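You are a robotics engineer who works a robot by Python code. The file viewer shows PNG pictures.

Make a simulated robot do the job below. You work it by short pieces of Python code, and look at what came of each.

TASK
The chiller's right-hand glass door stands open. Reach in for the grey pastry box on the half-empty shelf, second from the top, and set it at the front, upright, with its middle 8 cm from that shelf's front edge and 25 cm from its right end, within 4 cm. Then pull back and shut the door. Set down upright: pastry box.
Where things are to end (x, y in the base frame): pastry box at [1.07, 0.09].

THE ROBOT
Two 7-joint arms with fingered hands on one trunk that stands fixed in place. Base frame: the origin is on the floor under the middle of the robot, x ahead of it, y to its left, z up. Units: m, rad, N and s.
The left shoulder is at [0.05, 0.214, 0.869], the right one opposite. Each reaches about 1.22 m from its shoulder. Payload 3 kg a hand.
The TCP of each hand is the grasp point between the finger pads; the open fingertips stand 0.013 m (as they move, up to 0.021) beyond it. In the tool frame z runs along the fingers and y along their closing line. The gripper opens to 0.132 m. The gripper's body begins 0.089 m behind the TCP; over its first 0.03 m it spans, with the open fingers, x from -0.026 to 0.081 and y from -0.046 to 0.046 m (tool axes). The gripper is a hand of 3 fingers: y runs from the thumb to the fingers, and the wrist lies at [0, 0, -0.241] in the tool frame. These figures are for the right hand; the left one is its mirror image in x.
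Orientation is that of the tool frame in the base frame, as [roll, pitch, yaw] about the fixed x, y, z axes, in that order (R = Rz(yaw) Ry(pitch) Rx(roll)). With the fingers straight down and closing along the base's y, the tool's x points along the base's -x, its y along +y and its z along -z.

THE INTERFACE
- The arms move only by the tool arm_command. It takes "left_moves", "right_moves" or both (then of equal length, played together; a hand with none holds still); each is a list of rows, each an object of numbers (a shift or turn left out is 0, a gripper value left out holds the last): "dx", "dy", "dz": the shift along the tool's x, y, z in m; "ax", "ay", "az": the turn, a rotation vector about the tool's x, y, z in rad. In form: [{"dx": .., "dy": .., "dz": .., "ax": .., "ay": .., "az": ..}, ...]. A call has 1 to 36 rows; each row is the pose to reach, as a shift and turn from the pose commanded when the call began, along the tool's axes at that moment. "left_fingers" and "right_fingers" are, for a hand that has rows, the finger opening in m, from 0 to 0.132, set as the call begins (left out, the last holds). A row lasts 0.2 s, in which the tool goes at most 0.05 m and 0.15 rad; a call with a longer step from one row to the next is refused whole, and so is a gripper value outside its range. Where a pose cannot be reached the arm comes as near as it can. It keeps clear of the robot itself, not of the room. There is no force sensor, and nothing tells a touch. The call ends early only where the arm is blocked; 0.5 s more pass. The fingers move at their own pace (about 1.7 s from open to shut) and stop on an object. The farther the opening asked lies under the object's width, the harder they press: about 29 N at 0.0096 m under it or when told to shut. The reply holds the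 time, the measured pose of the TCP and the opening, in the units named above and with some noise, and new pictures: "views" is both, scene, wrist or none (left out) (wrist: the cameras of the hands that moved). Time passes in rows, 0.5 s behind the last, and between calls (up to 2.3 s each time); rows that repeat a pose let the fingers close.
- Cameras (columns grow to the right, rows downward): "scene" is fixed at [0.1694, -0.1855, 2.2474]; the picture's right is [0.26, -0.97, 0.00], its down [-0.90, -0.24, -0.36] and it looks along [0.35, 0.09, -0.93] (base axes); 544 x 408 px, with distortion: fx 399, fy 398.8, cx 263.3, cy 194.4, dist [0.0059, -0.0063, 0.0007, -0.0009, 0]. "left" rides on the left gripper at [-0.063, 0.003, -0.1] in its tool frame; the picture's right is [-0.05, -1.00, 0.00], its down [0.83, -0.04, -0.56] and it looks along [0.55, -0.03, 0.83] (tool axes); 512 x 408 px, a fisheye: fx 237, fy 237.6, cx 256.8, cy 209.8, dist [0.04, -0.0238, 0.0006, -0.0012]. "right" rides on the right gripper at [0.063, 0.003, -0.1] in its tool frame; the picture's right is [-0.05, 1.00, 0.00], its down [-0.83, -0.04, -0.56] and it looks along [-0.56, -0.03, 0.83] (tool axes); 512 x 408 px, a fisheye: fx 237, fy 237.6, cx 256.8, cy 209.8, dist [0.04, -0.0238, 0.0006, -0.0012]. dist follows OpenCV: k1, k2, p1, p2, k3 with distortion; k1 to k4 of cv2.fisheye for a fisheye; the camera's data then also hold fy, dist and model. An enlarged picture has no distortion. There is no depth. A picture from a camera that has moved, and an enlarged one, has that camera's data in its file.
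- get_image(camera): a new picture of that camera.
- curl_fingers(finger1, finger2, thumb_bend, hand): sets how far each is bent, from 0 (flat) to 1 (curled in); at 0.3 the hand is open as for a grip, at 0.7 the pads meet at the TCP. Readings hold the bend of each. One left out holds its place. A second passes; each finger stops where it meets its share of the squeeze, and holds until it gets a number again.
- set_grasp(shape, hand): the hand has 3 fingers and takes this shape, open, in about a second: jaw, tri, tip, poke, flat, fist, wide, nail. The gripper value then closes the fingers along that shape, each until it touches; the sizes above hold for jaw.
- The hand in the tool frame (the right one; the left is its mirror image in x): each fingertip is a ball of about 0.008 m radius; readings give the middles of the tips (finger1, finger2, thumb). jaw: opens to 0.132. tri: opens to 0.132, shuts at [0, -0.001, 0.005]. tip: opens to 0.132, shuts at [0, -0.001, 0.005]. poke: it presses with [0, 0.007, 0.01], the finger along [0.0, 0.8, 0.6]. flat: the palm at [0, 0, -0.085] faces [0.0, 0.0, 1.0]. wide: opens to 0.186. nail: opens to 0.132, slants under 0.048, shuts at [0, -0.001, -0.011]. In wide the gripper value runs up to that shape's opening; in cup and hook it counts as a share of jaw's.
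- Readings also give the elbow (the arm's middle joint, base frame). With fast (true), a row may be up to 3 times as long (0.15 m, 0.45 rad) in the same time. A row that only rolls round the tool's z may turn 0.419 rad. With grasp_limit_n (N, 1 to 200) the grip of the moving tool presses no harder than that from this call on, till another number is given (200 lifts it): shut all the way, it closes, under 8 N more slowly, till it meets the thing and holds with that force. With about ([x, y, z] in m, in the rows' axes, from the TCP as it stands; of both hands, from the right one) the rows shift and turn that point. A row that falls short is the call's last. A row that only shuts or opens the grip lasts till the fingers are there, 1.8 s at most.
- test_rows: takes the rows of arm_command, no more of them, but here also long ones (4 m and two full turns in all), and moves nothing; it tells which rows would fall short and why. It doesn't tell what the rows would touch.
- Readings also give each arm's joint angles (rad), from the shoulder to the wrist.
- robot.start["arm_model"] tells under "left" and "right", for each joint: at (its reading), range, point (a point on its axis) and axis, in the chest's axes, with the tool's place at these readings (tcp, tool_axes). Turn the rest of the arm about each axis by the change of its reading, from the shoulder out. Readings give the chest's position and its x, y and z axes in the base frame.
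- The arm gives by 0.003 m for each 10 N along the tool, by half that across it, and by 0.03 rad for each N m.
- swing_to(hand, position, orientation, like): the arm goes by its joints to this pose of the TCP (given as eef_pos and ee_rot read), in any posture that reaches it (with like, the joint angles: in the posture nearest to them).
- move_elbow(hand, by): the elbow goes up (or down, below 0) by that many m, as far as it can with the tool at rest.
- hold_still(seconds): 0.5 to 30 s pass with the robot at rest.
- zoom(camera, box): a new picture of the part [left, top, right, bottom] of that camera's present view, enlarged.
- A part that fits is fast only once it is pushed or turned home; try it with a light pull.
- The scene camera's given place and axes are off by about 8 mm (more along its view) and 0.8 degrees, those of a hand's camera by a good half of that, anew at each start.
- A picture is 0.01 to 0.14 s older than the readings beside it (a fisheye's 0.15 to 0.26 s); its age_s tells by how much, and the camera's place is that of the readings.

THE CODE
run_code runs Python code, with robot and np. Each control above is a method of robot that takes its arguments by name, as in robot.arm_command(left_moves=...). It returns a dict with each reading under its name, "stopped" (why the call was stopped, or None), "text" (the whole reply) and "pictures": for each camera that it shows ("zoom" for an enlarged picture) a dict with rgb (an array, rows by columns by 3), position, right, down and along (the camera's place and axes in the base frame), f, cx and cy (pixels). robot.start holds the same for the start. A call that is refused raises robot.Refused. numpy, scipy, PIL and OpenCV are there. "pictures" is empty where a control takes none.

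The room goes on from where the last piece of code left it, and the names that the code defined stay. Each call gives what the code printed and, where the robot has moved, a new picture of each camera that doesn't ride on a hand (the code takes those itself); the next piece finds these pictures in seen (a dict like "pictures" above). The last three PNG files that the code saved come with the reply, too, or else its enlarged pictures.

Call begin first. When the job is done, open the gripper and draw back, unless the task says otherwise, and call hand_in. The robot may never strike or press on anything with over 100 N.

Request:
begin()

```text
The code runs in /workdir/runs/start0.
t: 0.0
left_eef_pos: [0.3427, 0.4857, 1.1589]
left_ee_rot: [-3.14, 0.001, -3.141]
left_opening: 0.1319
left_shape: jaw
left_bend: [0.3, 0.3, 0.3]
left_fingertips: [[-0.0111, 0.0743, 0.0056], [0.0123, 0.075, 0.0051], [0.0002, -0.0749, 0.0035]]
left_joint angles: [0.784, 0.003, -0.023, 0.372, 0.045, 0.546, 0.791]
left_elbow: [0.1658, 0.3135, 1.4884]
right_eef_pos: [0.5587, -0.2137, 1.1591]
right_ee_rot: [3.141, 0.0, -3.141]
right_opening: 0.1317
right_shape: jaw
right_bend: [0.3, 0.3, 0.3]
right_fingertips: [[0.0122, 0.075, 0.0056], [-0.0119, 0.0744, 0.0047], [-0.0002, -0.0748, 0.0041]]
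right_joint angles: [-0.003, 0.103, 0.002, 0.269, -0.003, 0.585, -1.571]
right_elbow: [0.3061, -0.2166, 1.4667]
chest position: [0.0006, -0.0006, 0.954]
chest axes: [[1.0, 0.0, 0.0], [0.0, 1.0, 0.0], [0.0, 0.0, 1.0]]
at 0 s; pictures: scene
```

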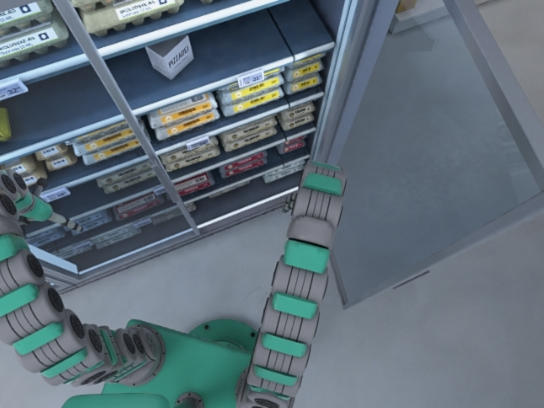

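```python
import json
from PIL import Image
print(robot.start.keys())
print(json.dumps(robot.start['arm_model'], default=str))
for k,v in robot.start['pictures'].items():
    print(k, {a:b for a,b in v.items() if a!='rgb'})
r=robot.zoom(camera='scene', box=[100,0,372,204])
print(r['text'])
Image.fromarray(r['pictures']['zoom']['rgb']).save('z.png')
for c in ['left','right']:
    r=robot.get_image(camera=c)
    Image.fromarray(r['pictures'][c]['rgb']).save(c+'.png')
    print({a:b for a,b in r['pictures'][c].items() if a!='rgb'})
```

```text
dict_keys(['stopped', 'text', 't', 'left_eef_pos', 'left_ee_rot', 'left_opening', 'left_shape', 'left_bend', 'left_fingertips', 'left_joint angles', 'left_elbow', 'right_eef_pos', 'right_ee_rot', 'right_opening', 'right_shape', 'right_bend', 'right_fingertips', 'right_joint angles', 'right_elbow', 'chest position', 'chest axes', 'pictures', 'arm_model'])
{"left": {"at": [0.78365, 0.00367, -0.02304, 0.37245, 0.04608, 0.54699, 0.79081], "range": [[-2.46091, 2.46091], [-0.41888, 0.64577], [-0.62832, 0.62832], [-0.29671, 0.64577], [-2.86234, 2.86234], [-0.68068, 0.68068], [-3.00197, 3.00197]], "point": [[0.05, 0.2137, -0.085], [0.0506, 0.2143, 0.1515], [0.053, 0.2143, 0.303], [0.1667, 0.3123, 0.5363], [0.2204, 0.3654, 0.5416], [0.3427, 0.4864, 0.4466], [0.3426, 0.4863, 0.3866]], "axis": [[0.0, 0.0, 1.0], [-2.1177, 2.1249, 0.0], [-1.4165, -1.4117, 0.0224], [-2.8192, 2.8317, 0.1842], [-0.7092, -0.7016, -0.0696], [-2.1098, 2.1328, 0.0001], [0.0003, 0.0003, 1.0]], "slides": [false, false, false, false, false, false, false], "tcp": [0.3426, 0.4863, 0.2052], "tool_axes": [[-1.0, 0.0, 0.0003], [0.0, 1.0, -0.0003], [-0.0003, -0.0003, -1.0]]}, "right": {"at": [-0.00332, 0.1028, 0.00244, 0.26913, -0.00401, 0.58538, -1.56992], "range": [[-2.46091,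 2.46091], [-0.41888, 0.64577], [-0.62832, 0.62832], [-0.29671, 0.64577], [-2.86234, 2.86234], [-0.68068, 0.68068], [-3.00197, 3.00197]], "point": [[0.05, -0.2138, -0.085], [0.0732, -0.2137, 0.1495], [0.1192, -0.2137, 0.2939], [0.3083, -0.2143, 0.5131], [0.3828, -0.2143, 0.5271], [0.5588, -0.214, 0.4467], [0.5588, -0.214, 0.3867]], "axis": [[0.0, 0.0, -1.0], [-0.01, 3.0, 0.0], [1.9057, 0.0064, -0.6068], [-0.0076, 4.0, 0.018], [0.9827, 0.001, 0.1851], [-0.0035, 3.0, 0.0018], [0.0006, 0.0006, -1.0]], "slides": [false, false, false, false, false, false, false], "tcp": [0.5589, -0.2139, 0.2053], "tool_axes": [[-1.0, -0.0003, -0.0006], [-0.0003, 1.0, 0.0006], [0.0006, 0.0006, -1.0]]}}
scene {'position': array([ 0.1694, -0.1855,  2.2474]), 'right': array([ 0.2595, -0.9657,  0.    ]), 'down': array([-0.901 , -0.2421, -0.36  ]), 'along': array([ 0.3477,  0.0934, -0.9329]), 'f': 399.0, 'cx': 263.3, 'cy': 194.4, 'fy': 398.8, 'dist': array([ 0.0059, -0.0063,  0.0007, -0.0009,  0.    ]), 'model': 'radial', 'age_s': 0.1}
right {'position': array([ 0.4969, -0.2105,  1.2593]), 'right': array([5.170e-02, 9.987e-01, 4.000e-04]), 'down': array([ 0.8296, -0.0432,  0.5568]), 'along': array([ 0.5561, -0.0285, -0.8307]), 'f': 237.0, 'cx': 256.8, 'cy': 209.8, 'fy': 237.6, 'dist': array([ 0.04  , -0.0238,  0.0006, -0.0012]), 'model': 'fisheye', 'age_s': 0.207}
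left {'position': array([0.4045, 0.4897, 1.2604]), 'right': array([ 5.230e-02, -9.987e-01, -1.000e-04]), 'down': array([-0.8316, -0.0436,  0.5536]), 'along': array([-0.5529, -0.0289, -0.8328]), 'f': 237.0, 'cx': 256.8, 'cy': 209.8, 'fy': 237.6, 'dist': array([ 0.04  , -0.0238,  0.0006, -0.0012]), 'model': 'fisheye', 'age_s': 0.196}
2.00 times; it has an f, cx and cy of its own
{'position': array([0.4045, 0.4897, 1.2604]), 'right': array([ 5.230e-02, -9.987e-01, -1.000e-04]), 'down': array([-0.8316, -0.0436,  0.5536]), 'along': array([-0.5529, -0.0289, -0.8328]), 'f': 237.0, 'cx': 256.8, 'cy': 209.8, 'fy': 237.6, 'dist': array([ 0.04  , -0.0238,  0.0006, -0.0012]), 'model': 'fisheye', 'age_s': 0.196}
{'position': array([ 0.4969, -0.2105,  1.2593]), 'right': array([5.170e-02, 9.987e-01, 4.000e-04]), 'down': array([ 0.8296, -0.0432,  0.5568]), 'along': array([ 0.5561, -0.0285, -0.8307]), 'f': 237.0, 'cx': 256.8, 'cy': 209.8, 'fy': 237.6, 'dist': array([ 0.04  , -0.0238,  0.0006, -0.0012]), 'model': 'fisheye', 'age_s': 0.207}
at 0 s; pictures: z.png, left.png, right.png
```

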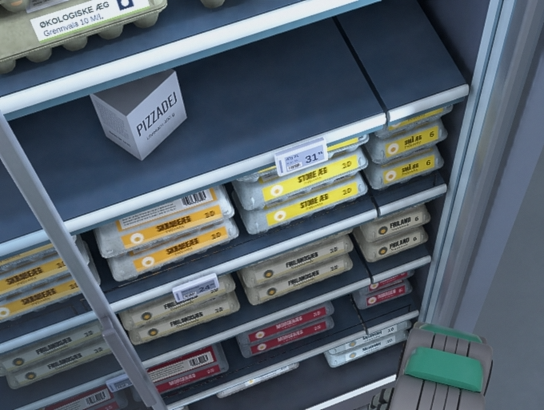

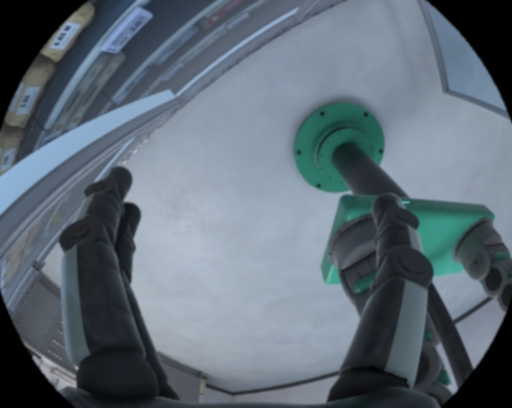

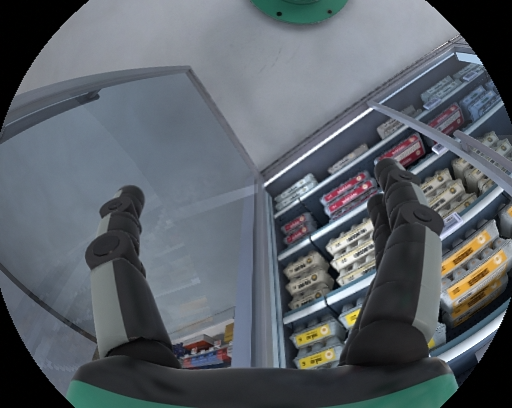

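```python
import cv2
from scipy.spatial.transform import Rotation as Rot
np.set_printoptions(precision=4, suppress=True)
def ray(p,u,v):
    fx=p['f']; fy=p.get('fy',fx)
    K=np.array([[fx,0,p['cx']],[0,fy,p['cy']],[0,0,1.]])
    pt=np.array([[[u,v]]],float)
    m=p.get('model')
    if m=='fisheye':
        xd=(u-p['cx'])/fx; yd=(v-p['cy'])/fy
        td=np.hypot(xd,yd); k=p['dist']; th=td
        for _ in range(30):
            f=th*(1+k[0]*th**2+k[1]*th**4+k[2]*th**6+k[3]*th**8)-td
            df=1+3*k[0]*th**2+5*k[1]*th**4+7*k[2]*th**6+9*k[3]*th**8
            th-=f/df
        s=np.sin(th)/td if td>1e-9 else 1
        c=np.array([xd*s,yd*s,np.cos(th)])
    elif m=='radial' and 'dist' in p:
        x,y=cv2.undistortPoints(pt,K,np.array(p['dist'],float))[0,0]; c=np.array([x,y,1])
    else:
        c=np.array([(u-p['cx'])/fx,(v-p['cy'])/fy,1])
    d=c[0]*np.array(p['right'])+c[1]*np.array(p['down'])+c[2]*np.array(p['along'])
    return np.array(p['position']), d/np.linalg.norm(d)
def proj(p,X):
    X=np.array(X,float)-p['position']
    c=np.array([X@p['right'],X@p['down'],X@p['along']])
    fx=p['f']; fy=p.get('fy',fx); m=p.get('model')
    if m=='fisheye':
        r=np.hypot(c[0],c[1]); th=np.arctan2(r,c[2]); k=p['dist']
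        td=th*(1+k[0]*th**2+k[1]*th**4+k[2]*th**6+k[3]*th**8)
        return np.array([p['cx']+fx*td*c[0]/r,p['cy']+fy*td*c[1]/r])
    x,y=c[0]/c[2],c[1]/c[2]
    if m=='radial' and 'dist' in p:
        k1,k2,p1,p2,k3=p['dist']; r2=x*x+y*y; a=1+k1*r2+k2*r2**2+k3*r2**3
        x,y=x*a+2*p1*x*y+p2*(r2+2*x*x), y*a+p1*(r2+2*y*y)+2*p2*x*y
    return np.array([p['cx']+fx*x,p['cy']+fy*y])
def onplane(p,u,v,axis,val):
    o,d=ray(p,u,v); return o+d*(val-o[axis])/d[axis]
def tri(*obs):
    A=np.zeros((3,3)); b=np.zeros(3); R=[]
    for p,u,v in obs:
        o,d=ray(p,u,v); M=np.eye(3)-np.outer(d,d); A+=M; b+=M@o; R.append((o,M))
    X=np.linalg.solve(A,b)
    return X,[round(float(np.linalg.norm(M@(X-o))),4) for o,M in R]
def save(p,name,s=1):
    im=Image.fromarray(p['rgb'])
    if s!=1: im=im.resize((int(im.width*s),int(im.height*s)),Image.BICUBIC)
    im.save(name)
def pic(c):
    return robot.get_image(camera=c)['pictures'][c]
def zoom(c,box):
    return robot.zoom(camera=c,box=box)['pictures']['zoom']
S0=pic('scene'); R0=pic('right'); L0=pic('left')
save(S0,'s.png',2); save(R0,'r.png',2)
Z=zoom('scene',[300,0,544,320]); save(Z,'z.png',2)
print({a:b for a,b in Z.items() if a!='rgb'}, Z['rgb'].shape)
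```

```text
{'position': array([ 0.1694, -0.1855,  2.2474]), 'right': array([ 0.2595, -0.9657,  0.    ]), 'down': array([-0.901 , -0.2421, -0.36  ]), 'along': array([ 0.3477,  0.0934, -0.9329]), 'f': 510.0, 'cx': 177.9, 'cy': 249.0, 'age_s': 0.1} (410, 544, 3)
at 0 s; pictures: s.png, r.png, z.png
```

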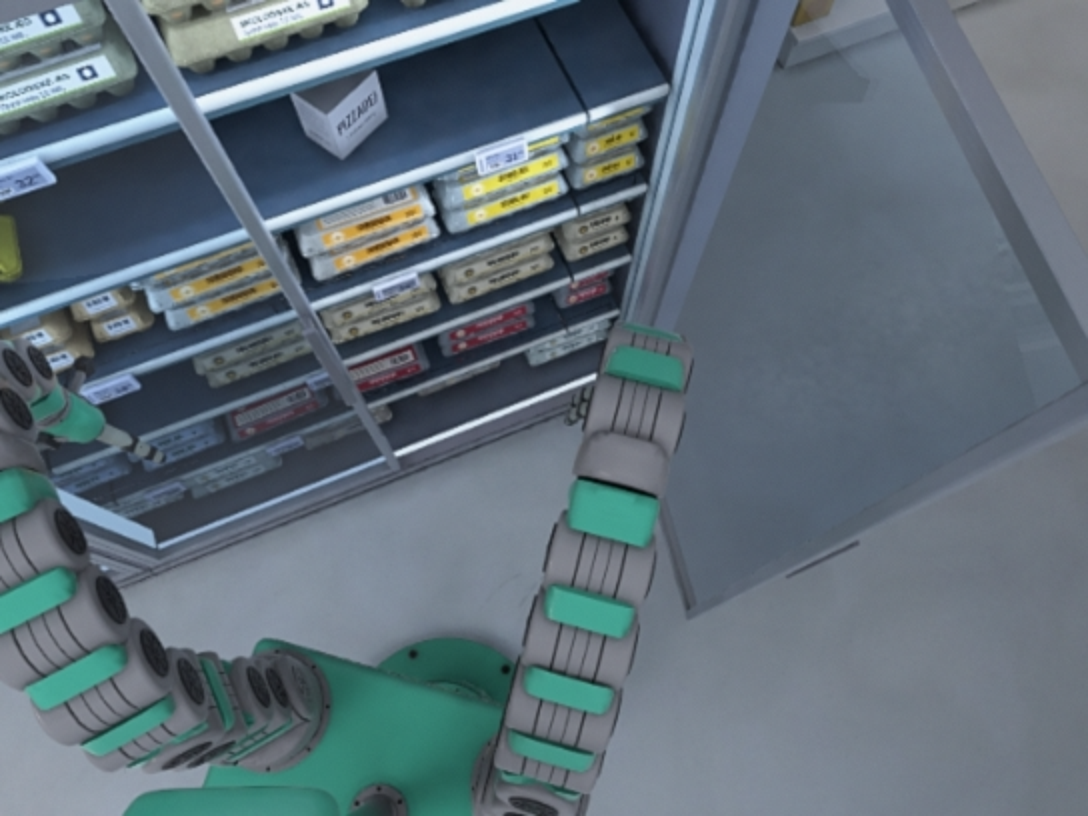

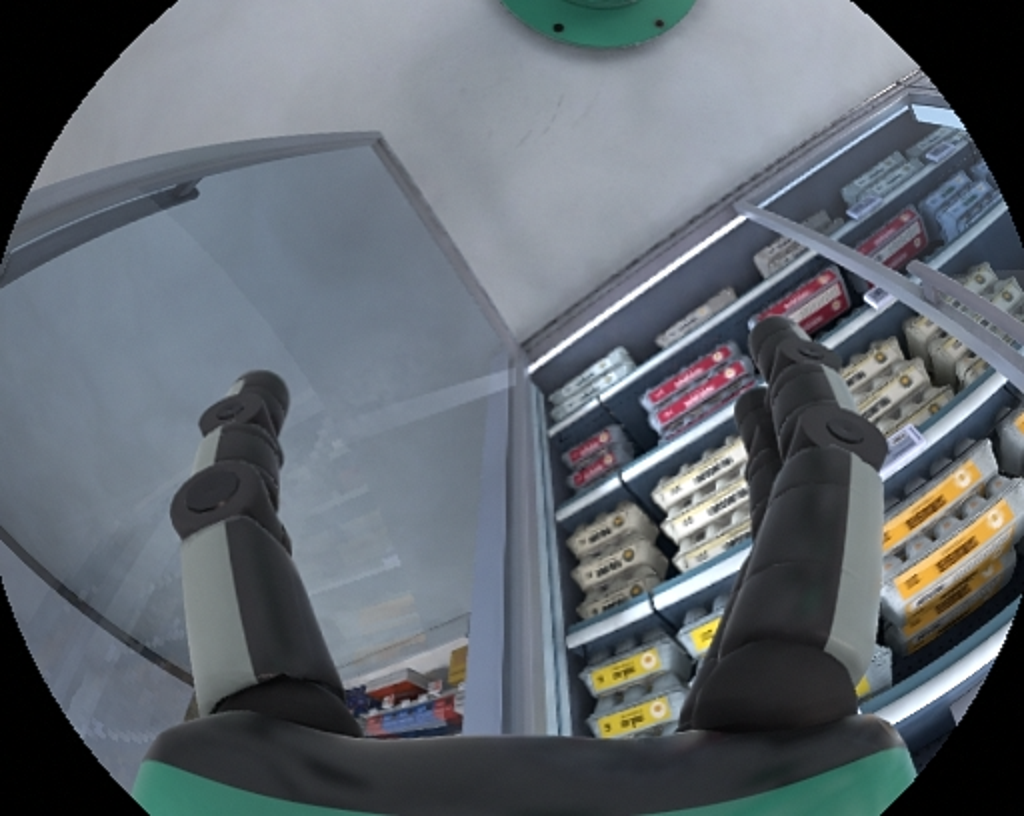

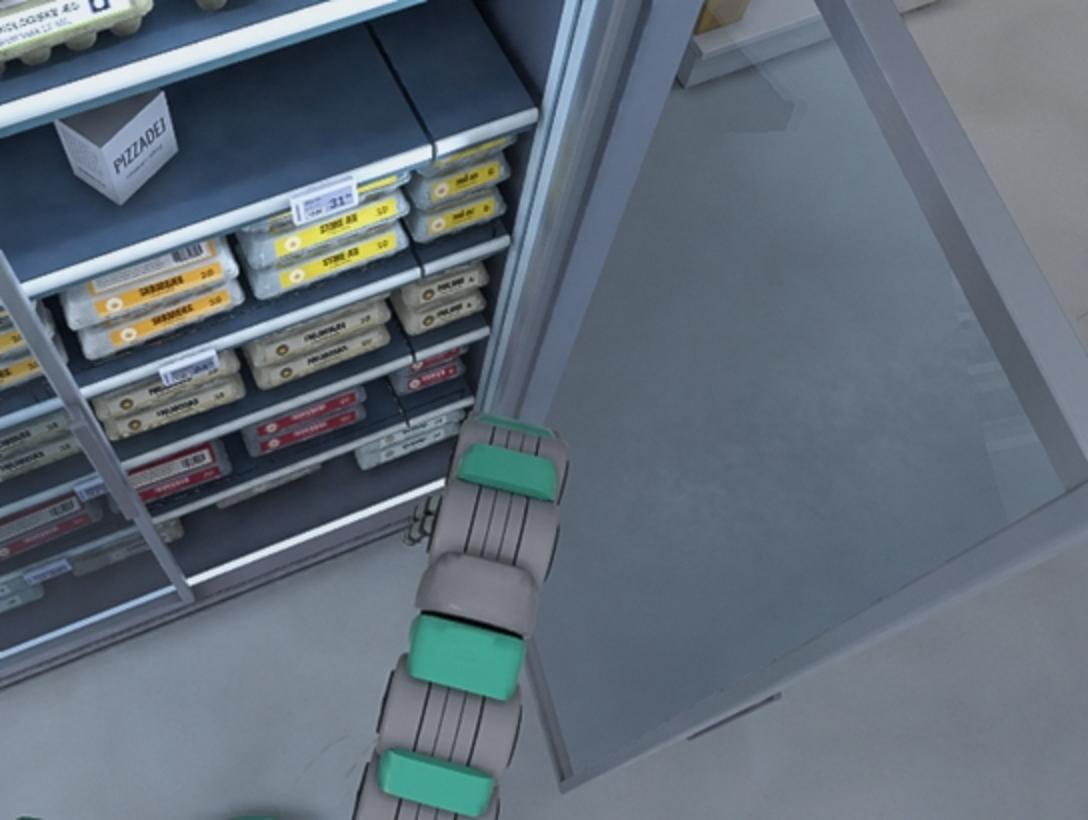

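```python
def t2(a,b): return tri((S0,a[0]/2,a[1]/2),(R0,b[0]/2,b[1]/2))
print('door bottom outer',t2((690,615),(378,133)))
print('left door bottom right',t2((397,468),(738,205)))
print('shelf3 right end',t2((645,187),(568,640)))
print('shelf3 gap',t2((580,210),(655,600)))
print('shelf4 right end',t2((630,257),(557,515)))
print('handle bottom',t2((788,577),(197,188)))
for z in [1.1,1.15,1.2,1.25,1.3,1.35]:
    print(z,'shelf2 right end',onplane(S0,667/2,86/2,2,z),'left',onplane(S0,270/2,219/2,2,z),'box',onplane(S0,342/2,159/2,2,z))
```

```text
door bottom outer (array([ 0.4636, -0.532 ,  0.1098]), [0.0121, 0.0121])
left door bottom right (array([0.6336, 0.2951, 0.2011]), [0.0077, 0.0077])
shelf3 right end (array([ 1.1668, -0.1638,  0.8799]), [0.0034, 0.0034])
shelf3 gap (array([ 1.0753, -0.0449,  0.88  ]), [0.0083, 0.0083])
shelf4 right end (array([ 1.1675, -0.1648,  0.6016]), [0.0053, 0.0053])
handle bottom (array([ 0.497 , -0.604 ,  0.7201]), [0.0032, 0.0032])
1.1 shelf2 right end [ 1.2294 -0.1635  1.1   ] left [0.7805 0.4242 1.1   ] box [0.9266 0.349  1.1   ]
1.15 shelf2 right end [ 1.1832 -0.1644  1.15  ] left [0.7539 0.3976 1.15  ] box [0.8936 0.3257 1.15  ]
1.2 shelf2 right end [ 1.1371 -0.1654  1.2   ] left [0.7273 0.371  1.2   ] box [0.8606 0.3024 1.2   ]
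1.25 shelf2 right end [ 1.0909 -0.1664  1.25  ] left [0.7006 0.3445 1.25  ] box [0.8276 0.2791 1.25  ]
1.3 shelf2 right end [ 1.0447 -0.1673  1.3   ] left [0.674  0.3179 1.3   ] box [0.7946 0.2558 1.3   ]
1.35 shelf2 right end [ 0.9985 -0.1683  1.35  ] left [0.6474 0.2913 1.35  ] box [0.7616 0.2325 1.35  ]
at 0 s; pictures: none, as the robot has not moved
```

```python
ZB=zoom('scene',[125,15,215,83]); save(ZB,'zb.png',2)
AM=robot.start['arm_model']; CH=np.array([0,0,0.954])
def fk(hand,q,full=False):
    m=AM[hand]; R=np.eye(3); t=np.zeros(3); pts=[]
    for i in range(7):
        p=np.array(m['point'][i]); a=np.array(m['axis'][i])
        pts.append(R@p+t+CH)
        Ri=Rot.from_rotvec(a*(q[i]-m['at'][i])).as_matrix()
        t=t+R@(p-Ri@p); R=R@Ri
    P=R@np.array(m['tcp'])+t+CH
    Rt=R@np.array(m['tool_axes']).T
    return (P,Rt,np.array(pts)) if full else (P,Rt)
print(fk('right',AM['right']['at'],True))
print(fk('right',[0]*7,True))
print(robot.arm_command.__doc__, robot.test_rows.__doc__)
```

```text
(array([ 0.5589, -0.2139,  1.1593]), array([[-1.    , -0.0003,  0.0006],
       [-0.0003,  1.    ,  0.0006],
       [-0.0006,  0.0006, -1.    ]]), array([[ 0.05  , -0.2138,  0.869 ],
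       [ 0.0732, -0.2137,  1.1035],
       [ 0.1192, -0.2137,  1.2479],
       [ 0.3083, -0.2143,  1.4671],
       [ 0.3828, -0.2143,  1.4811],
       [ 0.5588, -0.214 ,  1.4007],
       [ 0.5588, -0.214 ,  1.3407]]))
(array([ 0.2984, -0.2138,  1.9966]), array([[-0.    , -1.    , -0.0001],
       [ 1.    , -0.    ,  0.0002],
       [-0.0002, -0.0001,  1.    ]]), array([[ 0.05  , -0.2138,  0.869 ],
       [ 0.0732, -0.2138,  1.1035],
       [ 0.0732, -0.2139,  1.255 ],
       [ 0.1868, -0.2139,  1.5213],
       [ 0.1868, -0.2139,  1.5971],
       [ 0.2984, -0.2138,  1.7552],
       [ 0.2984, -0.2139,  1.8152]]))
None None
at 0 s; pictures: zb.png
```

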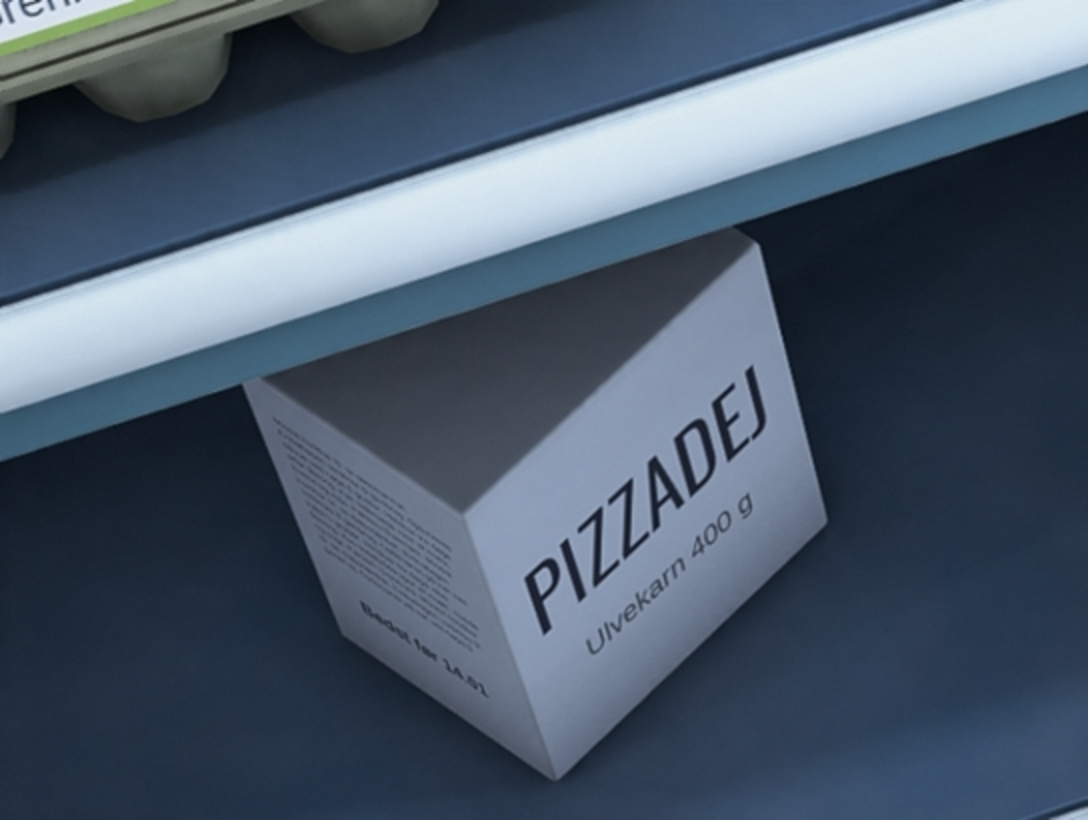

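```python
zs=1.167
A=onplane(ZB,556/2,780/2,2,zs); B=onplane(ZB,827/2,522/2,2,zs); C=onplane(ZB,343/2,634/2,2,zs)
print(A,B,C,np.linalg.norm(B-A),np.linalg.norm(C-A),np.degrees(np.arctan2(*(B-A)[[1,0]])),np.degrees(np.arctan2(*(C-A)[[1,0]])))
for h in [0.1,0.12,0.13,0.14,0.15,0.16]:
    print(h,onplane(ZB,466/2,514/2,2,zs+h),onplane(ZB,759/2,244/2,2,zs+h))
print('centre',(B+C)/2)
for z in [1.4,1.43,1.45,1.47]:
    print(z,onplane(ZB,0,310/2,2,z),onplane(ZB,960/2,5/2,2,z))
```

```text
[0.8815 0.3172 1.167 ] [0.9825 0.2738 1.167 ] [0.9119 0.3901 1.167 ] 0.109949034970222 0.07906320095602878 -23.20278234632064 67.32677437114265
0.1 [0.886 0.32  1.267] [0.9869 0.2767 1.267 ]
0.12 [0.8714 0.3097 1.287 ] [0.9703 0.2673 1.287 ]
0.13 [0.8641 0.3045 1.297 ] [0.9619 0.2626 1.297 ]
0.14 [0.8568 0.2994 1.307 ] [0.9536 0.2579 1.307 ]
0.15 [0.8494 0.2942 1.317 ] [0.9452 0.2531 1.317 ]
0.16 [0.8421 0.2891 1.327 ] [0.9369 0.2484 1.327 ]
centre [0.9472 0.332  1.167 ]
1.4 [0.8147 0.3708 1.4   ] [0.9536 0.1921 1.4   ]
1.43 [0.7918 0.3511 1.43  ] [0.9258 0.1788 1.43  ]
1.45 [0.7766 0.338  1.45  ] [0.9073 0.1698 1.45  ]
1.47 [0.7614 0.3248 1.47  ] [0.8888 0.1609 1.47  ]
at 0 s; pictures: none, as the robot has not moved
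```

```python
from scipy.optimize import least_squares
def Rhp(h,p=0,roll=0):
    # tool z along heading h (deg), pitched down by p, tool x up
    h=np.radians(h);p=np.radians(p)
    z=np.array([np.cos(h)*np.cos(p),np.sin(h)*np.cos(p),-np.sin(p)])
    y=np.array([np.sin(h),-np.cos(h),0]); x=np.cross(y,z)
    return np.c_[x,y,z]@Rot.from_rotvec([0,0,np.radians(roll)]).as_matrix()
def ik(hand,P,R,q0,w=0.01):
    rg=np.array(AM[hand]['range']); q0=np.clip(np.array(q0,float),rg[:,0]+1e-4,rg[:,1]-1e-4)
    g=np.array([1,3,2,4,1,3,1.])
    def f(q):
        p,r=fk(hand,q); return np.r_[p-P,0.3*Rot.from_matrix(r@R.T).as_rotvec(),w*0.1*g*(q-q0)]
    s=least_squares(f,q0,bounds=(rg[:,0],rg[:,1]))
    return s.x,np.linalg.norm(s.fun[:3]),np.linalg.norm(s.fun[3:6])/0.3
last=dict(robot.start)
def meas(hand,r=None):
    r=r or last
    return np.array(r[hand+'_eef_pos']),Rot.from_euler('xyz',r[hand+'_ee_rot']).as_matrix()
cmd={h:meas(h) for h in ['left','right']}
def mkrows(hand,poses):
    P0,R0_=cmd[hand]; rows=[]
    for P,R in poses:
        d=R0_.T@(P-P0); a=Rot.from_matrix(R0_.T@R).as_rotvec()
        rows.append(dict(dx=float(d[0]),dy=float(d[1]),dz=float(d[2]),ax=float(a[0]),ay=float(a[1]),az=float(a[2])))
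    return rows
def interp(P0,R0_,P,R,step=0.03,rstep=0.1):
    rv=Rot.from_matrix(R0_.T@R).as_rotvec()
    n=int(max(1,np.ceil(np.linalg.norm(P-P0)/step),np.ceil(np.linalg.norm(rv)/rstep)))
    return [(P0+(P-P0)*k/n,R0_@Rot.from_rotvec(rv*k/n).as_matrix()) for k in range(1,n+1)]
def status(hand,r=None):
    r=r or last
    P,R=meas(hand,r); Pc,Rc=cmd[hand]
    print(hand,'t',r['t'],'P',P,'err',P-Pc,'rot err',Rot.from_matrix(R@Rc.T).as_rotvec(),'open',r[hand+'_opening'],'q',r[hand+'_joint angles'],'elbow',r[hand+'_elbow'],'stopped',r['stopped'])
def play(hand,poses,fingers=None,**kw):
    global last
    for i in range(0,len(poses),36):
        ch=poses[i:i+36]
        args={hand+'_moves':mkrows(hand,ch)}
        if fingers is not None: args[hand+'_fingers']=fingers
        last=robot.arm_command(**args,**kw)
        cmd[hand]=ch[-1]
        status(hand)
        if last['stopped']:
            print(last['text']); cmd[hand]=meas(hand); return False
    return True
def go(hand,P=None,R=None,step=0.03,rstep=0.1,**kw):
    P0,R0_=cmd[hand]
    P=P0 if P is None else np.array(P,float); R=R0_ if R is None else R
    return play(hand,interp(P0,R0_,P,R,step,rstep),**kw)
def test(hand,poses):
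    r=robot.test_rows(**{hand+'_moves':mkrows(hand,poses)}); print(r['text']); return r
q=[-0.3,0.2,0,0.2,0,-0.1,1.57]
for P,R in [([0.62,-0.05,1.28],Rhp(40,10)),([0.87,0.15,1.26],Rhp(67,10)),([0.947,0.332,1.225],Rhp(67,10)),([1.07,0.09,1.225],Rhp(37,10))]:
    q,e1,e2=ik('right',np.array(P),R,q); print(q,round(e1,4),round(e2,4)); print(fk('right',q,True)[2][2:])
P0,Rr=cmd['right']
test('right',[(P0,Rr@Rot.from_rotvec([0,0,a]).as_matrix()) for a in [1,2,2.5]])
```

```text
[-0.3024  0.0518  0.0493  0.4797 -0.9807 -0.156   2.3193] 0.0 0.0
[[ 0.0946 -0.2     1.2532]
 [ 0.2486 -0.1793  1.4974]
 [ 0.3113 -0.1572  1.461 ]
 [ 0.4379 -0.2028  1.3219]
 [ 0.4832 -0.1648  1.3115]]
[-0.3476  0.2996 -0.0283  0.1901 -1.5391 -0.2214  3.002 ] 0.0591 0.1696
[[ 0.1834 -0.1656  1.1978]
 [ 0.4403 -0.0565  1.2744]
 [ 0.5102 -0.0279  1.2676]
 [ 0.6983 -0.0715  1.2539]
 [ 0.7278 -0.0194  1.2496]]
[-0.4705  0.3599 -0.0883  0.1249 -1.4505 -0.1117  3.002 ] 0.1484 0.2825
[[ 0.1899 -0.1428  1.175 ]
 [ 0.4224  0.028   1.1984]
 [ 0.4839  0.0723  1.1973]
 [ 0.6773  0.0744  1.1907]
 [ 0.7117  0.1236  1.1907]]
[-0.2564  0.3607 -0.0932  0.1197 -1.4078 -0.0328  3.002 ] 0.1442 0.2297
[[ 0.2019 -0.1741  1.1746]
 [ 0.4645 -0.0542  1.1971]
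 [ 0.5336 -0.0232  1.1973]
 [ 0.7234 -0.06    1.1892]
 [ 0.7755 -0.0303  1.1899]]
every row is in reach
right fingertips at the last pose, as now bent (base frame): [[0.613, -0.266, 1.154], [0.594, -0.28, 1.154], [0.514, -0.154, 1.155]]
at 0 s; pictures: scene
```

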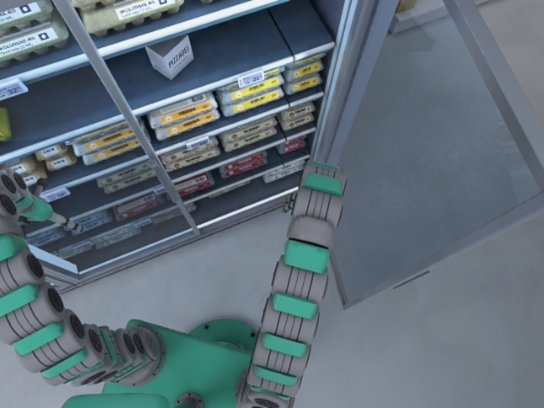

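```python
rng=np.random.default_rng(0)
def mik(hand,P,R,n=14):
    rg=np.array(AM[hand]['range']); out=[]
    for i in range(n):
        q0=rg[:,0]+(rg[:,1]-rg[:,0])*rng.random(7); q0[0]*=0.2; q0[1]=0.3;q0[2]*=0.3;q0[3]=0.1
        q,e1,e2=ik(hand,np.array(P),R,q0,0.001); out.append((e1+0.3*e2,q,e1,e2))
    out.sort(key=lambda a:a[0]); return out
for hand in ['left','right']:
    for P,h,p in [([0.947,0.332,1.225],67,10),([0.947,0.332,1.225],67,0),([1.07,0.09,1.225],37,10),([1.07,0.09,1.225],15,10),([1.07,0.09,1.225],0,10),([1.07,0.09,1.225],0,0)]:
        o=mik(hand,P,Rhp(h,p,180 if hand=='left' else 0),8)
        print(hand,P,h,p,o[0][1],round(o[0][2],4),round(o[0][3],4))
```

```text
left [0.947, 0.332, 1.225] 67 10 [-0.064   0.3394 -0.1272  0.0519 -1.2101  0.4383  2.8023] 0.1034 0.2445
left [0.947, 0.332, 1.225] 67 0 [-0.0923  0.3555  0.1096  0.0891  1.5423 -0.276  -0.1573] 0.0999 0.2314
left [1.07, 0.09, 1.225] 37 10 [-0.2234  0.3481 -0.1143  0.0255 -0.9962  0.3208  2.5883] 0.1652 0.2879
left [1.07, 0.09, 1.225] 15 10 [-0.1764  0.3463 -0.0682 -0.0044 -0.5922  0.2585  2.1561] 0.1345 0.1611
left [1.07, 0.09, 1.225] 0 10 [-0.1353  0.3437 -0.0241 -0.0129 -0.1982  0.2314  1.7667] 0.123 0.0965
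left [1.07, 0.09, 1.225] 0 0 [-0.1443  0.3565 -0.0208 -0.0138 -0.2478  0.1809  1.7997] 0.1177 0.0617
right [0.947, 0.332, 1.225] 67 10 [-0.4457  0.3795  0.0898 -0.0175  0.8743  0.3037  0.7291] 0.1405 0.226
right [0.947, 0.332, 1.225] 67 0 [-0.4436  0.3928  0.1055 -0.0001  1.109   0.2713  0.5312] 0.1387 0.2105
right [1.07, 0.09, 1.225] 37 10 [-0.2236  0.3791  0.0502 -0.0385  0.5361  0.2613  1.0699] 0.1325 0.1554
right [1.07, 0.09, 1.225] 15 10 [-0.2963  0.3762 -0.0032 -0.0448 -0.0444  0.2371  1.6113] 0.1212 0.086
right [1.07, 0.09, 1.225] 0 10 [-0.3471  0.3784 -0.0393 -0.0411 -0.4437  0.2538  1.9824] 0.1288 0.1361
right [1.07, 0.09, 1.225] 0 0 [-0.3585  0.3923 -0.0378 -0.0435 -0.5396  0.2098  2.0456] 0.1242 0.1226
at 0 s; pictures: none, as the robot has not moved
```

```python
for hand in ['left','right']:
    for P,h,p in [([0.947,0.332,1.225],67,10),([1.07,0.09,1.225],37,10),([1.07,0.09,1.225],10,5)]:
        print('==',hand,P,h,p)
        try: test(hand,[(np.array(P),Rhp(h,p,180 if hand=='left' else 0))])
        except Exception as e: print(e)
```

```text
== left [0.947, 0.332, 1.225] 67 10
left hand would fall short: row 1 (row 1: the arm can't take that pose from this posture; short by 0.032 m and 0.087 rad; no clear posture reaches the last pose from here; it does with the tool turned by [-0.017, -0.035, -0.262] rad about the base axes)
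left fingertips at the last pose, as now bent (base frame): [[0.882, 0.367, 1.235], [0.88, 0.364, 1.212], [1.017, 0.306, 1.223]]
== left [1.07, 0.09, 1.225] 37 10
left hand would fall short: row 1 (row 1: the arm can't take that pose from this posture; short by 0.093 m and 0.175 rad; no clear posture reaches the last pose from here; it does with the tool turned by [-0.07, -0.052, -0.524] rad about the base axes)
left fingertips at the last pose, as now bent (base frame): [[1.031, 0.153, 1.235], [1.027, 0.151, 1.211], [1.118, 0.033, 1.223]]
== left [1.07, 0.09, 1.225] 10 5
every row is in reach
left fingertips at the last pose, as now bent (base frame): [[1.063, 0.164, 1.235], [1.061, 0.164, 1.211], [1.087, 0.017, 1.223]]
== right [0.947, 0.332, 1.225] 67 10
right hand would fall short: row 1 (row 1: joint 6 at its end (1 is at the shoulder); short by 0.577 m and 1.955 rad; no clear posture reaches the last pose from here; it does with the tool turned by [0.314, -0.209, -0.367] rad about the base axes)
right fingertips at the last pose, as now bent (base frame): [[1.018, 0.309, 1.236], [1.017, 0.305, 1.213], [0.88, 0.365, 1.224]]
== right [1.07, 0.09, 1.225] 37 10
right hand would fall short: row 1 (row 1: joint 6 at its end (1 is at the shoulder); short by 0.484 m and 2.147 rad; no clear posture reaches the last pose from here; it does with the tool turned by [0.175, -0.332, -0.367] rad about the base axes)
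right fingertips at the last pose, as now bent (base frame): [[1.12, 0.035, 1.236], [1.117, 0.032, 1.213], [1.028, 0.152, 1.225]]
== right [1.07, 0.09, 1.225] 10 5
right hand would fall short: row 1 (row 1: the arm can't take that pose from this posture; short by 0.01 m and 0.052 rad; no clear posture reaches the last pose from here; it does with the tool turned by [0.052, -0.175, 0.192] rad about the base axes)
right fingertips at the last pose, as now bent (base frame): [[1.089, 0.018, 1.237], [1.087, 0.017, 1.213], [1.061, 0.164, 1.225]]
at 0 s; pictures: scene
```

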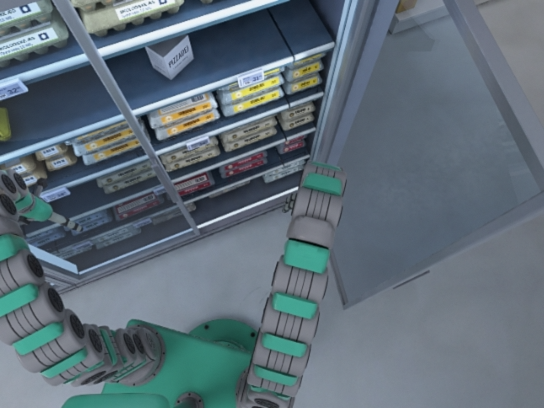

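```python
a_=0.07575
def Rx(t): c,s=np.cos(t),np.sin(t); return np.array([[1,0,0],[0,c,-s],[0,s,c]])
def Ry(t): c,s=np.cos(t),np.sin(t); return np.array([[c,0,s],[0,1,0],[-s,0,c]])
def Rz(t): c,s=np.cos(t),np.sin(t); return np.array([[c,-s,0],[s,c,0],[0,0,1]])
ez=np.array([0,0,1.])
def fk(hand,q,full=False):
    L=hand=='left'; s=1 if L else -1
    p=np.array([0.05,0.2137*s,0.869]); R=Rz(s*q[0]); pts=[p]
    p=p+R@ez*0.085; pts.append(p)
    for i in range(3): R=R@Ry(q[1]); p=p+R@ez*a_; pts.append(p)
    for i in range(2): R=R@Rx(-s*q[2]); p=p+R@ez*a_; pts.append(p)
    for i in range(4): R=R@Ry(q[3]); p=p+R@ez*a_; pts.append(p)
    R=R@Rz(-s*q[4]); p=p+R@ez*0.0655; pts.append(p)
    for i in range(2): R=R@Ry(q[5]); p=p+R@ez*a_; pts.append(p)
    R=R@Ry(q[5]); p=p+R@ez*0.06; pts.append(p)
    R=R@Rz(-s*q[6])
    p=p+R@ez*0.1814; pts.append(p)
    R=R@Rz(-s*np.pi/2)
    return (p,R,np.array(pts)) if full else (p,R)
for h in ['left','right']:
    p,R,pts=fk(h,AM[h]['at'],True); print(p-CH,AM[h]['tcp']); print(R.T, AM[h]['tool_axes']); print(pts[[3,5,9,10,13]]-CH)
```

```text
[0.3426 0.4862 0.2052] [0.3426, 0.4863, 0.2052]
[[ 1.     -0.0001 -0.0003]
 [-0.0001 -1.      0.0001]
 [-0.0003 -0.0001 -1.    ]] [[-1.0, 0.0, 0.0003], [0.0, 1.0, -0.0003], [-0.0003, -0.0003, -1.0]]
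[[0.0506 0.2143 0.1515]
 [0.053  0.2142 0.303 ]
 [0.1666 0.3121 0.5363]
 [0.2203 0.3653 0.5416]
 [0.3426 0.4863 0.4466]]
[ 0.559  -0.2138  0.2051] [0.5589, -0.2139, 0.2053]
[[-1.     -0.0002 -0.0005]
 [-0.0002  1.      0.0007]
 [ 0.0005  0.0007 -1.    ]] [[-1.0, -0.0003, -0.0006], [-0.0003, 1.0, 0.0006], [0.0006, 0.0006, -1.0]]
[[ 0.0732 -0.2136  0.1495]
 [ 0.1192 -0.2137  0.2939]
 [ 0.3084 -0.2143  0.513 ]
 [ 0.3828 -0.2143  0.527 ]
 [ 0.5588 -0.214   0.4465]]
at 0 s; pictures: none, as the robot has not moved
```

```python
def fk(hand,q,full=False):
    L=hand=='left'; s=1 if L else -1
    p=np.array([0.05,0.2137*s,0.869]); R=Rz(s*q[0]); pts=[p]
    p=p+R@ez*0.085; pts.append(p)
    for i in range(3): R=R@Ry(q[1]); p=p+R@ez*a_; pts.append(p)
    for i in range(2): R=R@Rx(-s*q[2]); p=p+R@ez*a_; pts.append(p)
    for i in range(4): R=R@Ry(q[3]); p=p+R@ez*a_; pts.append(p)
    R=R@Rz(-s*q[4]); p=p+R@ez*0.0655; pts.append(p)
    for i in range(2): R=R@Ry(q[5]); p=p+R@ez*a_; pts.append(p)
    R=R@Ry(q[5]); p=p+R@ez*0.06; pts.append(p)
    R=R@Rz(-s*q[6])
    p=p+R@ez*0.1814; pts.append(p)
    R=R@Rz(np.pi/2)
    return (p,R,np.array(pts)) if full else (p,R)
def polyd(pts,xy):
    best=9
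    for a,b in zip(pts[:-1,:2],pts[1:,:2]):
        d=b-a; t=np.clip((xy-a)@d/(d@d+1e-12),0,1); best=min(best,np.linalg.norm(a+t*d-xy))
    return best
EDGE=np.array([0.634,0.295])
def RL(h,p=0): return Rhp(h,p,180)
Bc=np.array([0.947,0.332,1.225]); T=np.array([1.07,0.09,1.225])
for hand in ['left','right']:
  for nm,Pc,hs in [('box',Bc,[67,62,57,52]),('tgt',T,[30,25,20,15])]:
    for h in hs:
      for p in [0,12]:
        R=Rhp(h,p,180 if hand=='left' else 0); P=Pc-0.01*R[:,2]
        o=mik(hand,P,R,3)[0]
        print(hand,nm,h,p,o[1].round(2),round(o[2],4),round(o[3],3),'edge gap',round(polyd(fk(hand,o[1],True)[2],EDGE),3))
```

```text
left box 67 0 [-0.19  0.47 -0.05 -0.04  1.62 -0.48 -0.3 ] 0.0087 0.028 edge gap 0.222
left box 67 12 [-0.18  0.45 -0.05 -0.05 -1.31  0.49  2.72] 0.0192 0.061 edge gap 0.219
left box 62 0 [-0.17  0.52 -0.06 -0.13  1.67 -0.46 -0.51] 0.0 0.0 edge gap 0.217
left box 62 12 [-0.17  0.45 -0.05 -0.05  1.88 -0.48 -0.46] 0.007 0.022 edge gap 0.214
left box 57 0 [-0.33  0.36  0.06  0.13  1.5  -0.4   0.04] 0.0 0.0 edge gap 0.217
left box 57 12 [-0.32  0.39  0.06  0.03 -1.31  0.42  2.79] 0.0 0.0 edge gap 0.215
left box 52 0 [-0.39  0.33  0.12  0.18  1.36 -0.37  0.16] 0.0 0.0 edge gap 0.205
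left box 52 12 [-0.07  0.33 -0.09  0.12  1.93 -0.39 -0.18] 0.0 0.0 edge gap 0.195
left tgt 30 0 [-0.32  0.48 -0.03 -0.04  1.82 -0.3  -0.39] 0.0194 0.045 edge gap 0.282
left tgt 30 12 [-0.31  0.46 -0.03 -0.05  2.1  -0.33 -0.62] 0.0324 0.081 edge gap 0.277
left tgt 25 0 [-0.31  0.48 -0.03 -0.05 -1.26  0.28  2.7 ] 0.0078 0.017 edge gap 0.272
left tgt 25 12 [-0.3   0.45 -0.03 -0.05  2.18 -0.31 -0.69] 0.0223 0.053 edge gap 0.267
left tgt 20 0 [-0.37  0.44  0.03  0.02 -1.34  0.23  2.83] 0.0 0.0 edge gap 0.266
left tgt 20 12 [-0.28  0.45 -0.02 -0.05  2.28 -0.3  -0.78] 0.0128 0.029 edge gap 0.254
left tgt 15 0 [-0.    0.41 -0.19  0.05  1.85 -0.22 -0.19] 0.0 0.0 edge gap 0.227
left tgt 15 12 [-0.25  0.45 -0.02 -0.06  2.39 -0.28 -0.88] 0.0042 0.009 edge gap 0.24
right box 67 0 [-0.36  0.48  0.03 -0.04  1.31  0.28  0.39] 0.0314 0.069 edge gap 0.243
right box 67 12 [-0.37  0.46  0.03 -0.05 -2.12 -0.31 -2.51] 0.0441 0.104 edge gap 0.232
right box 62 0 [-0.38  0.48  0.02 -0.05  1.24  0.26  0.44] 0.0205 0.042 edge gap 0.24
right box 62 12 [-0.39  0.46  0.02 -0.05  0.93  0.29  0.7 ] 0.0345 0.078 edge gap 0.228
right box 57 0 [-0.4   0.48  0.02 -0.05  1.16  0.23  0.51] 0.01 0.019 edge gap 0.234
right box 57 12 [-0.41  0.46  0.02 -0.05  0.84  0.28  0.8 ] 0.0256 0.054 edge gap 0.222
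right box 52 0 [-0.42  0.47  0.02 -0.05  1.05  0.21  0.6 ] 0.0002 0.0 edge gap 0.224
right box 52 12 [-0.43  0.45  0.02 -0.06  0.72  0.26  0.91] 0.0175 0.035 edge gap 0.211
right tgt 30 0 [-0.18  0.47 -0.   -0.04  0.85  0.15  0.78] 0.0 0.0 edge gap 0.389
right tgt 30 12 [-0.21  0.45  0.01 -0.06 -2.64 -0.23 -2.04] 0.0186 0.032 edge gap 0.382
right tgt 25 0 [-0.28  0.43  0.04  0.03 -2.19 -0.09 -2.52] 0.0 0.0 edge gap 0.363
right tgt 25 12 [-0.24  0.45  0.01 -0.06  0.33  0.22  1.26] 0.0142 0.024 edge gap 0.36
right tgt 20 0 [-0.26  0.41 -0.    0.05 -2.51 -0.05 -2.2 ] 0.0 0.0 edge gap 0.338
right tgt 20 12 [-0.27  0.45  0.   -0.06  0.14  0.21  1.44] 0.0118 0.019 edge gap 0.337
right tgt 15 0 [-0.19  0.41 -0.08  0.05  2.65 -0.05 -1.03] 0.0 0.0 edge gap 0.314
right tgt 15 12 [-0.3   0.45 -0.   -0.06 -0.06  0.21  1.63] 0.0114 0.018 edge gap 0.313
at 0 s; pictures: none, as the robot has not moved
```

```python
Pl=np.array([0.56,-0.24,1.22]); Rl=Rhp(25,45,180)
ps=interp(*cmd['right'],Pl,Rl)
r=test('right',ps)
if 'every row' in r['text']:
    play('right',ps)
    print(fk('right',last['right_joint angles'])[0])
    R1=pic('right'); save(R1,'r.png',2)
```

```text
every row is in reach
right fingertips at the last pose, as now bent (base frame): [[0.524, -0.175, 1.208], [0.54, -0.168, 1.225], [0.594, -0.307, 1.217]]
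right t 2.3 P [ 0.561  -0.2412  1.2196] err [ 0.001  -0.0012 -0.0004] rot err [-0.001  -0.0022  0.0024] open 0.1317 q [0.059, -0.063, 0.293, 0.454, -0.225, 0.278, -2.073] elbow [0.1316, -0.3522, 1.4485] stopped None
[ 0.5609 -0.2398  1.2182]
at 2 s; pictures: scene, r.png
```

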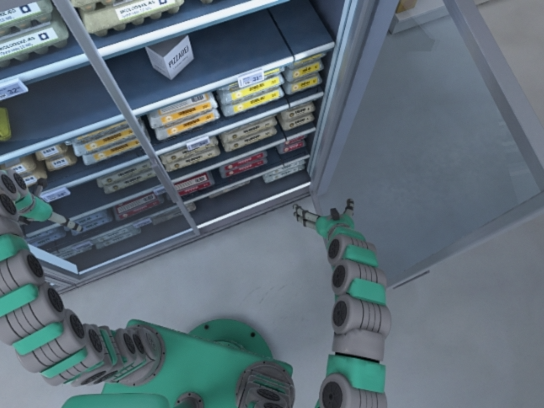

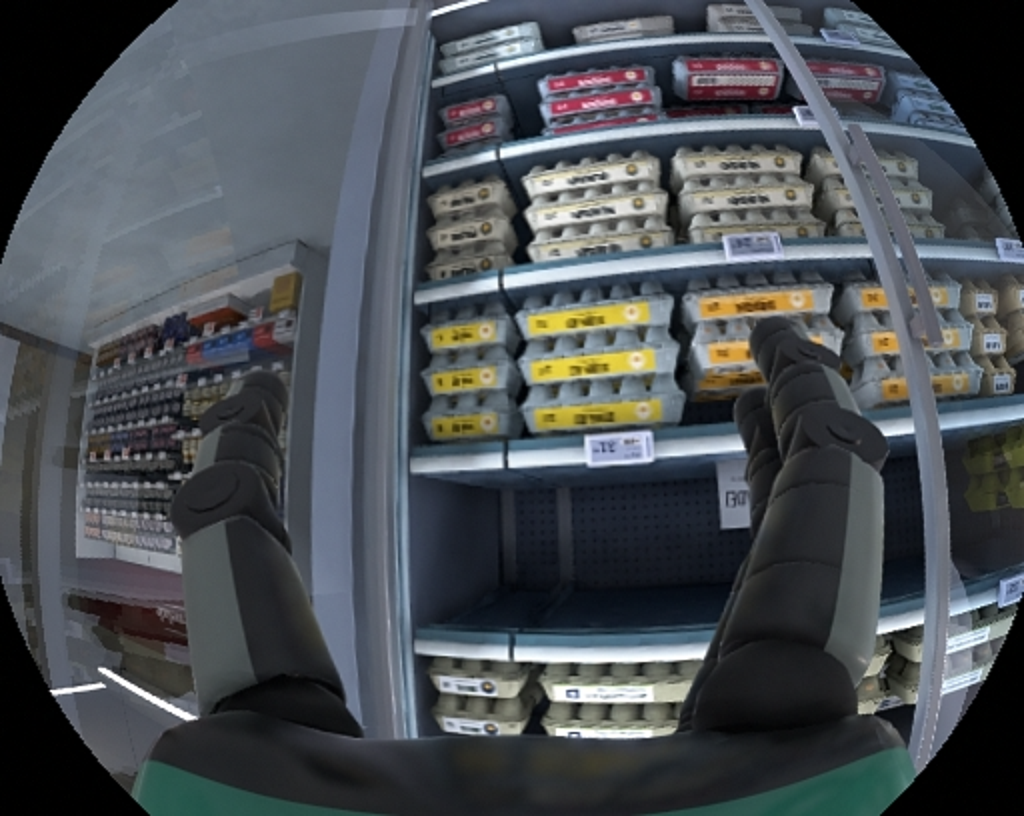

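```python
go('right',[0.56,-0.16,1.25],Rhp(42,45,180))
R1=pic('right'); save(R1,'r.png',2)
u,v=proj(R1,Bc); print(u,v)
RZ=zoom('right',[int(u-50),int(v-40),int(u+50),int(v+40)]); save(RZ,'rz.png',2)
```

```text
right t 3.3 P [ 0.5599 -0.1603  1.2492] err [-0.0001 -0.0003 -0.0008] rot err [-0.0063 -0.0011 -0.0058] open 0.1317 q [-0.175, -0.052, 0.325, 0.4, -0.22, 0.346, -2.199] elbow [0.1681, -0.3555, 1.455] stopped None
299.3382927604815 239.32840772842374
at 3 s; pictures: scene, r.png, rz.png
```

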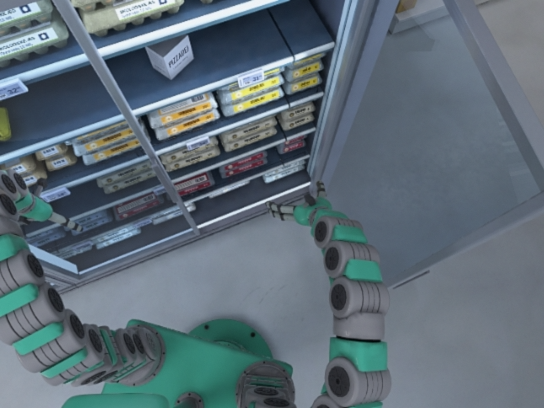

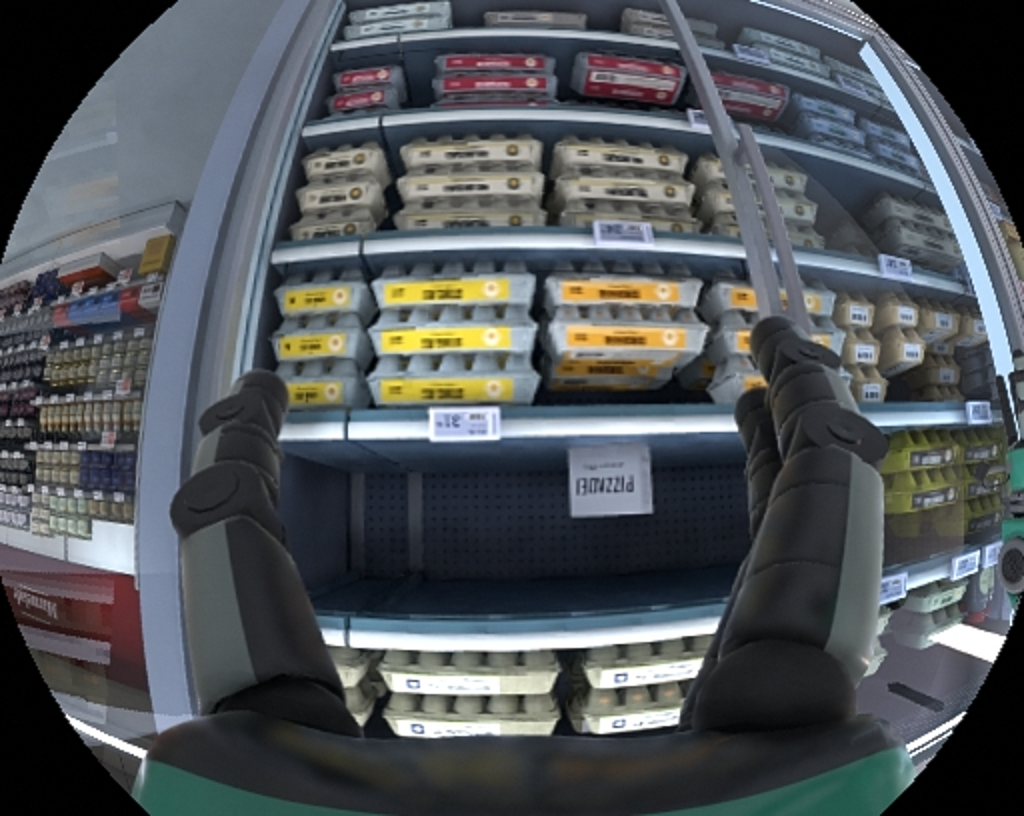

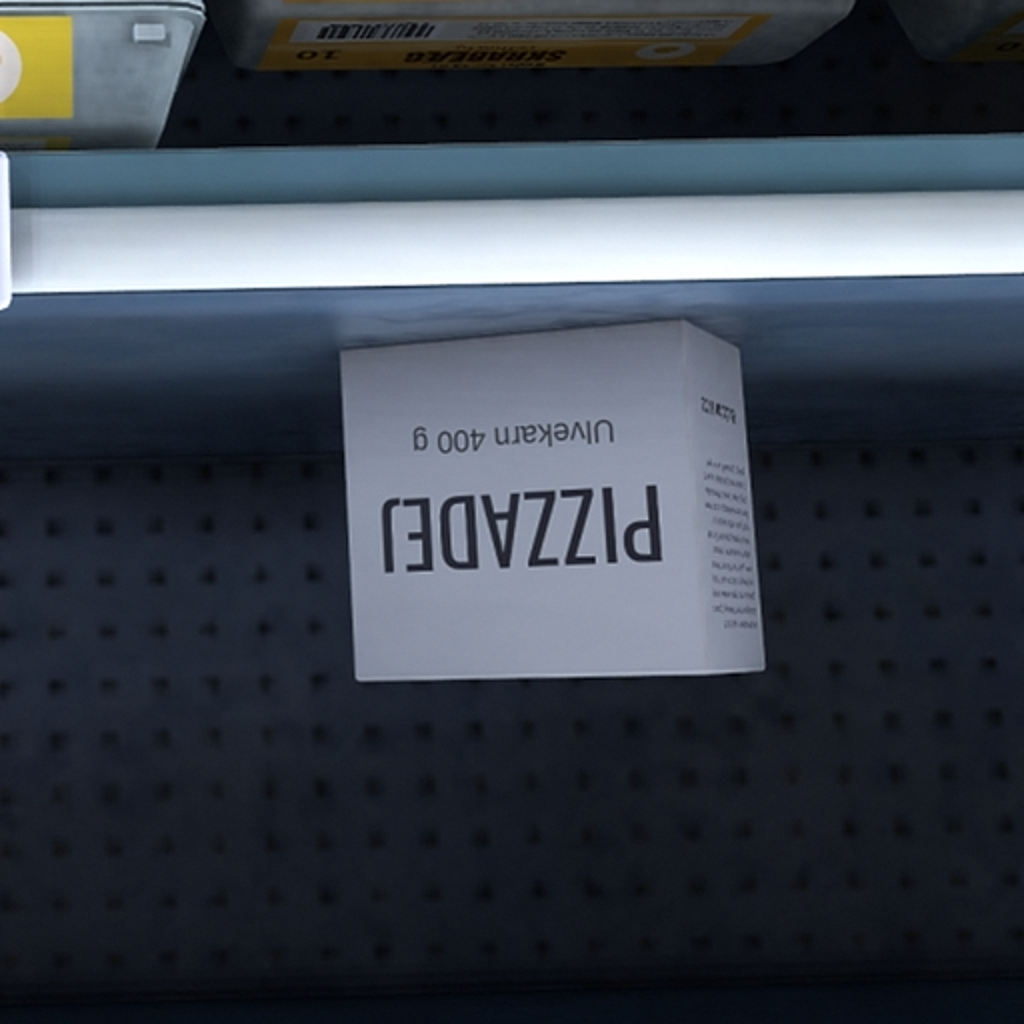

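```python
def t3(a,b): return tri((ZB,a[0]/2,a[1]/2),(RZ,b[0]/2,b[1]/2))
for nm,a,b in [('A',(556,780),(685,319)),('B',(827,522),(340,350)),('C',(343,634),(739,347)),('At',(466,514),(707,675)),('Bt',(759,244),(356,681))]:
    print(nm,t3(a,b))
def t2(a,b,S=S0,R=R1): return tri((S,a[0]/2,a[1]/2),(R,b[0]/2,b[1]/2))
print('gap shelf2 top',t2((588,109),(346,441)))
print('price tag left top',t2((474,149),(500,440)))
print('handle bottom (R0,R1)',tri((R0,915/2,268/2),(R1,746/2,127/2)))
n=np.array([0.796,0.606,0]); e=np.array([-0.606,0.796,0]); O=np.array([1.167,-0.164,0])
def ondepth(p,u,v,dep):
    o,d=ray(p,u,v); return o+d*((O-o)@n+dep)/(d@n)
for nm,u,v in [('s2 top',560,439),('s2 bot',560,407),('s1 bot',520,617),('s1 top',520,650)]:
    print(nm,ondepth(R1,u/2,v/2,0))
for u,v in [(0,310/2),(480,2)]: print('s1 top scene',ondepth(ZB,u,v,0))
```

```text
A (array([0.8625, 0.3122, 1.1839]), [0.0078, 0.0078])
B (array([0.9625, 0.2717, 1.1827]), [0.0088, 0.0088])
C (array([0.893 , 0.384 , 1.1833]), [0.0076, 0.0076])
At (array([0.866 , 0.314 , 1.2845]), [0.0073, 0.0073])
Bt (array([0.9651, 0.2736, 1.2836]), [0.0087, 0.0087])
gap shelf2 top (array([ 1.0681, -0.0365,  1.1797]), [0.0128, 0.0128])
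price tag left top (array([0.9351, 0.1174, 1.1856]), [0.0108, 0.0108])
handle bottom (R0,R1) (array([0.5777, 0.1949, 0.882 ]), [0.0092, 0.0092])
s2 top [0.8933 0.1955 1.1812]
s2 bot [0.892  0.1973 1.1393]
s1 bot [0.9289 0.1488 1.4042]
s1 top [0.9297 0.1477 1.4474]
s1 top scene [0.7816 0.3423 1.4434]
s1 top scene [0.9114 0.1718 1.4459]
at 3 s; pictures: none, as the robot has not moved
```

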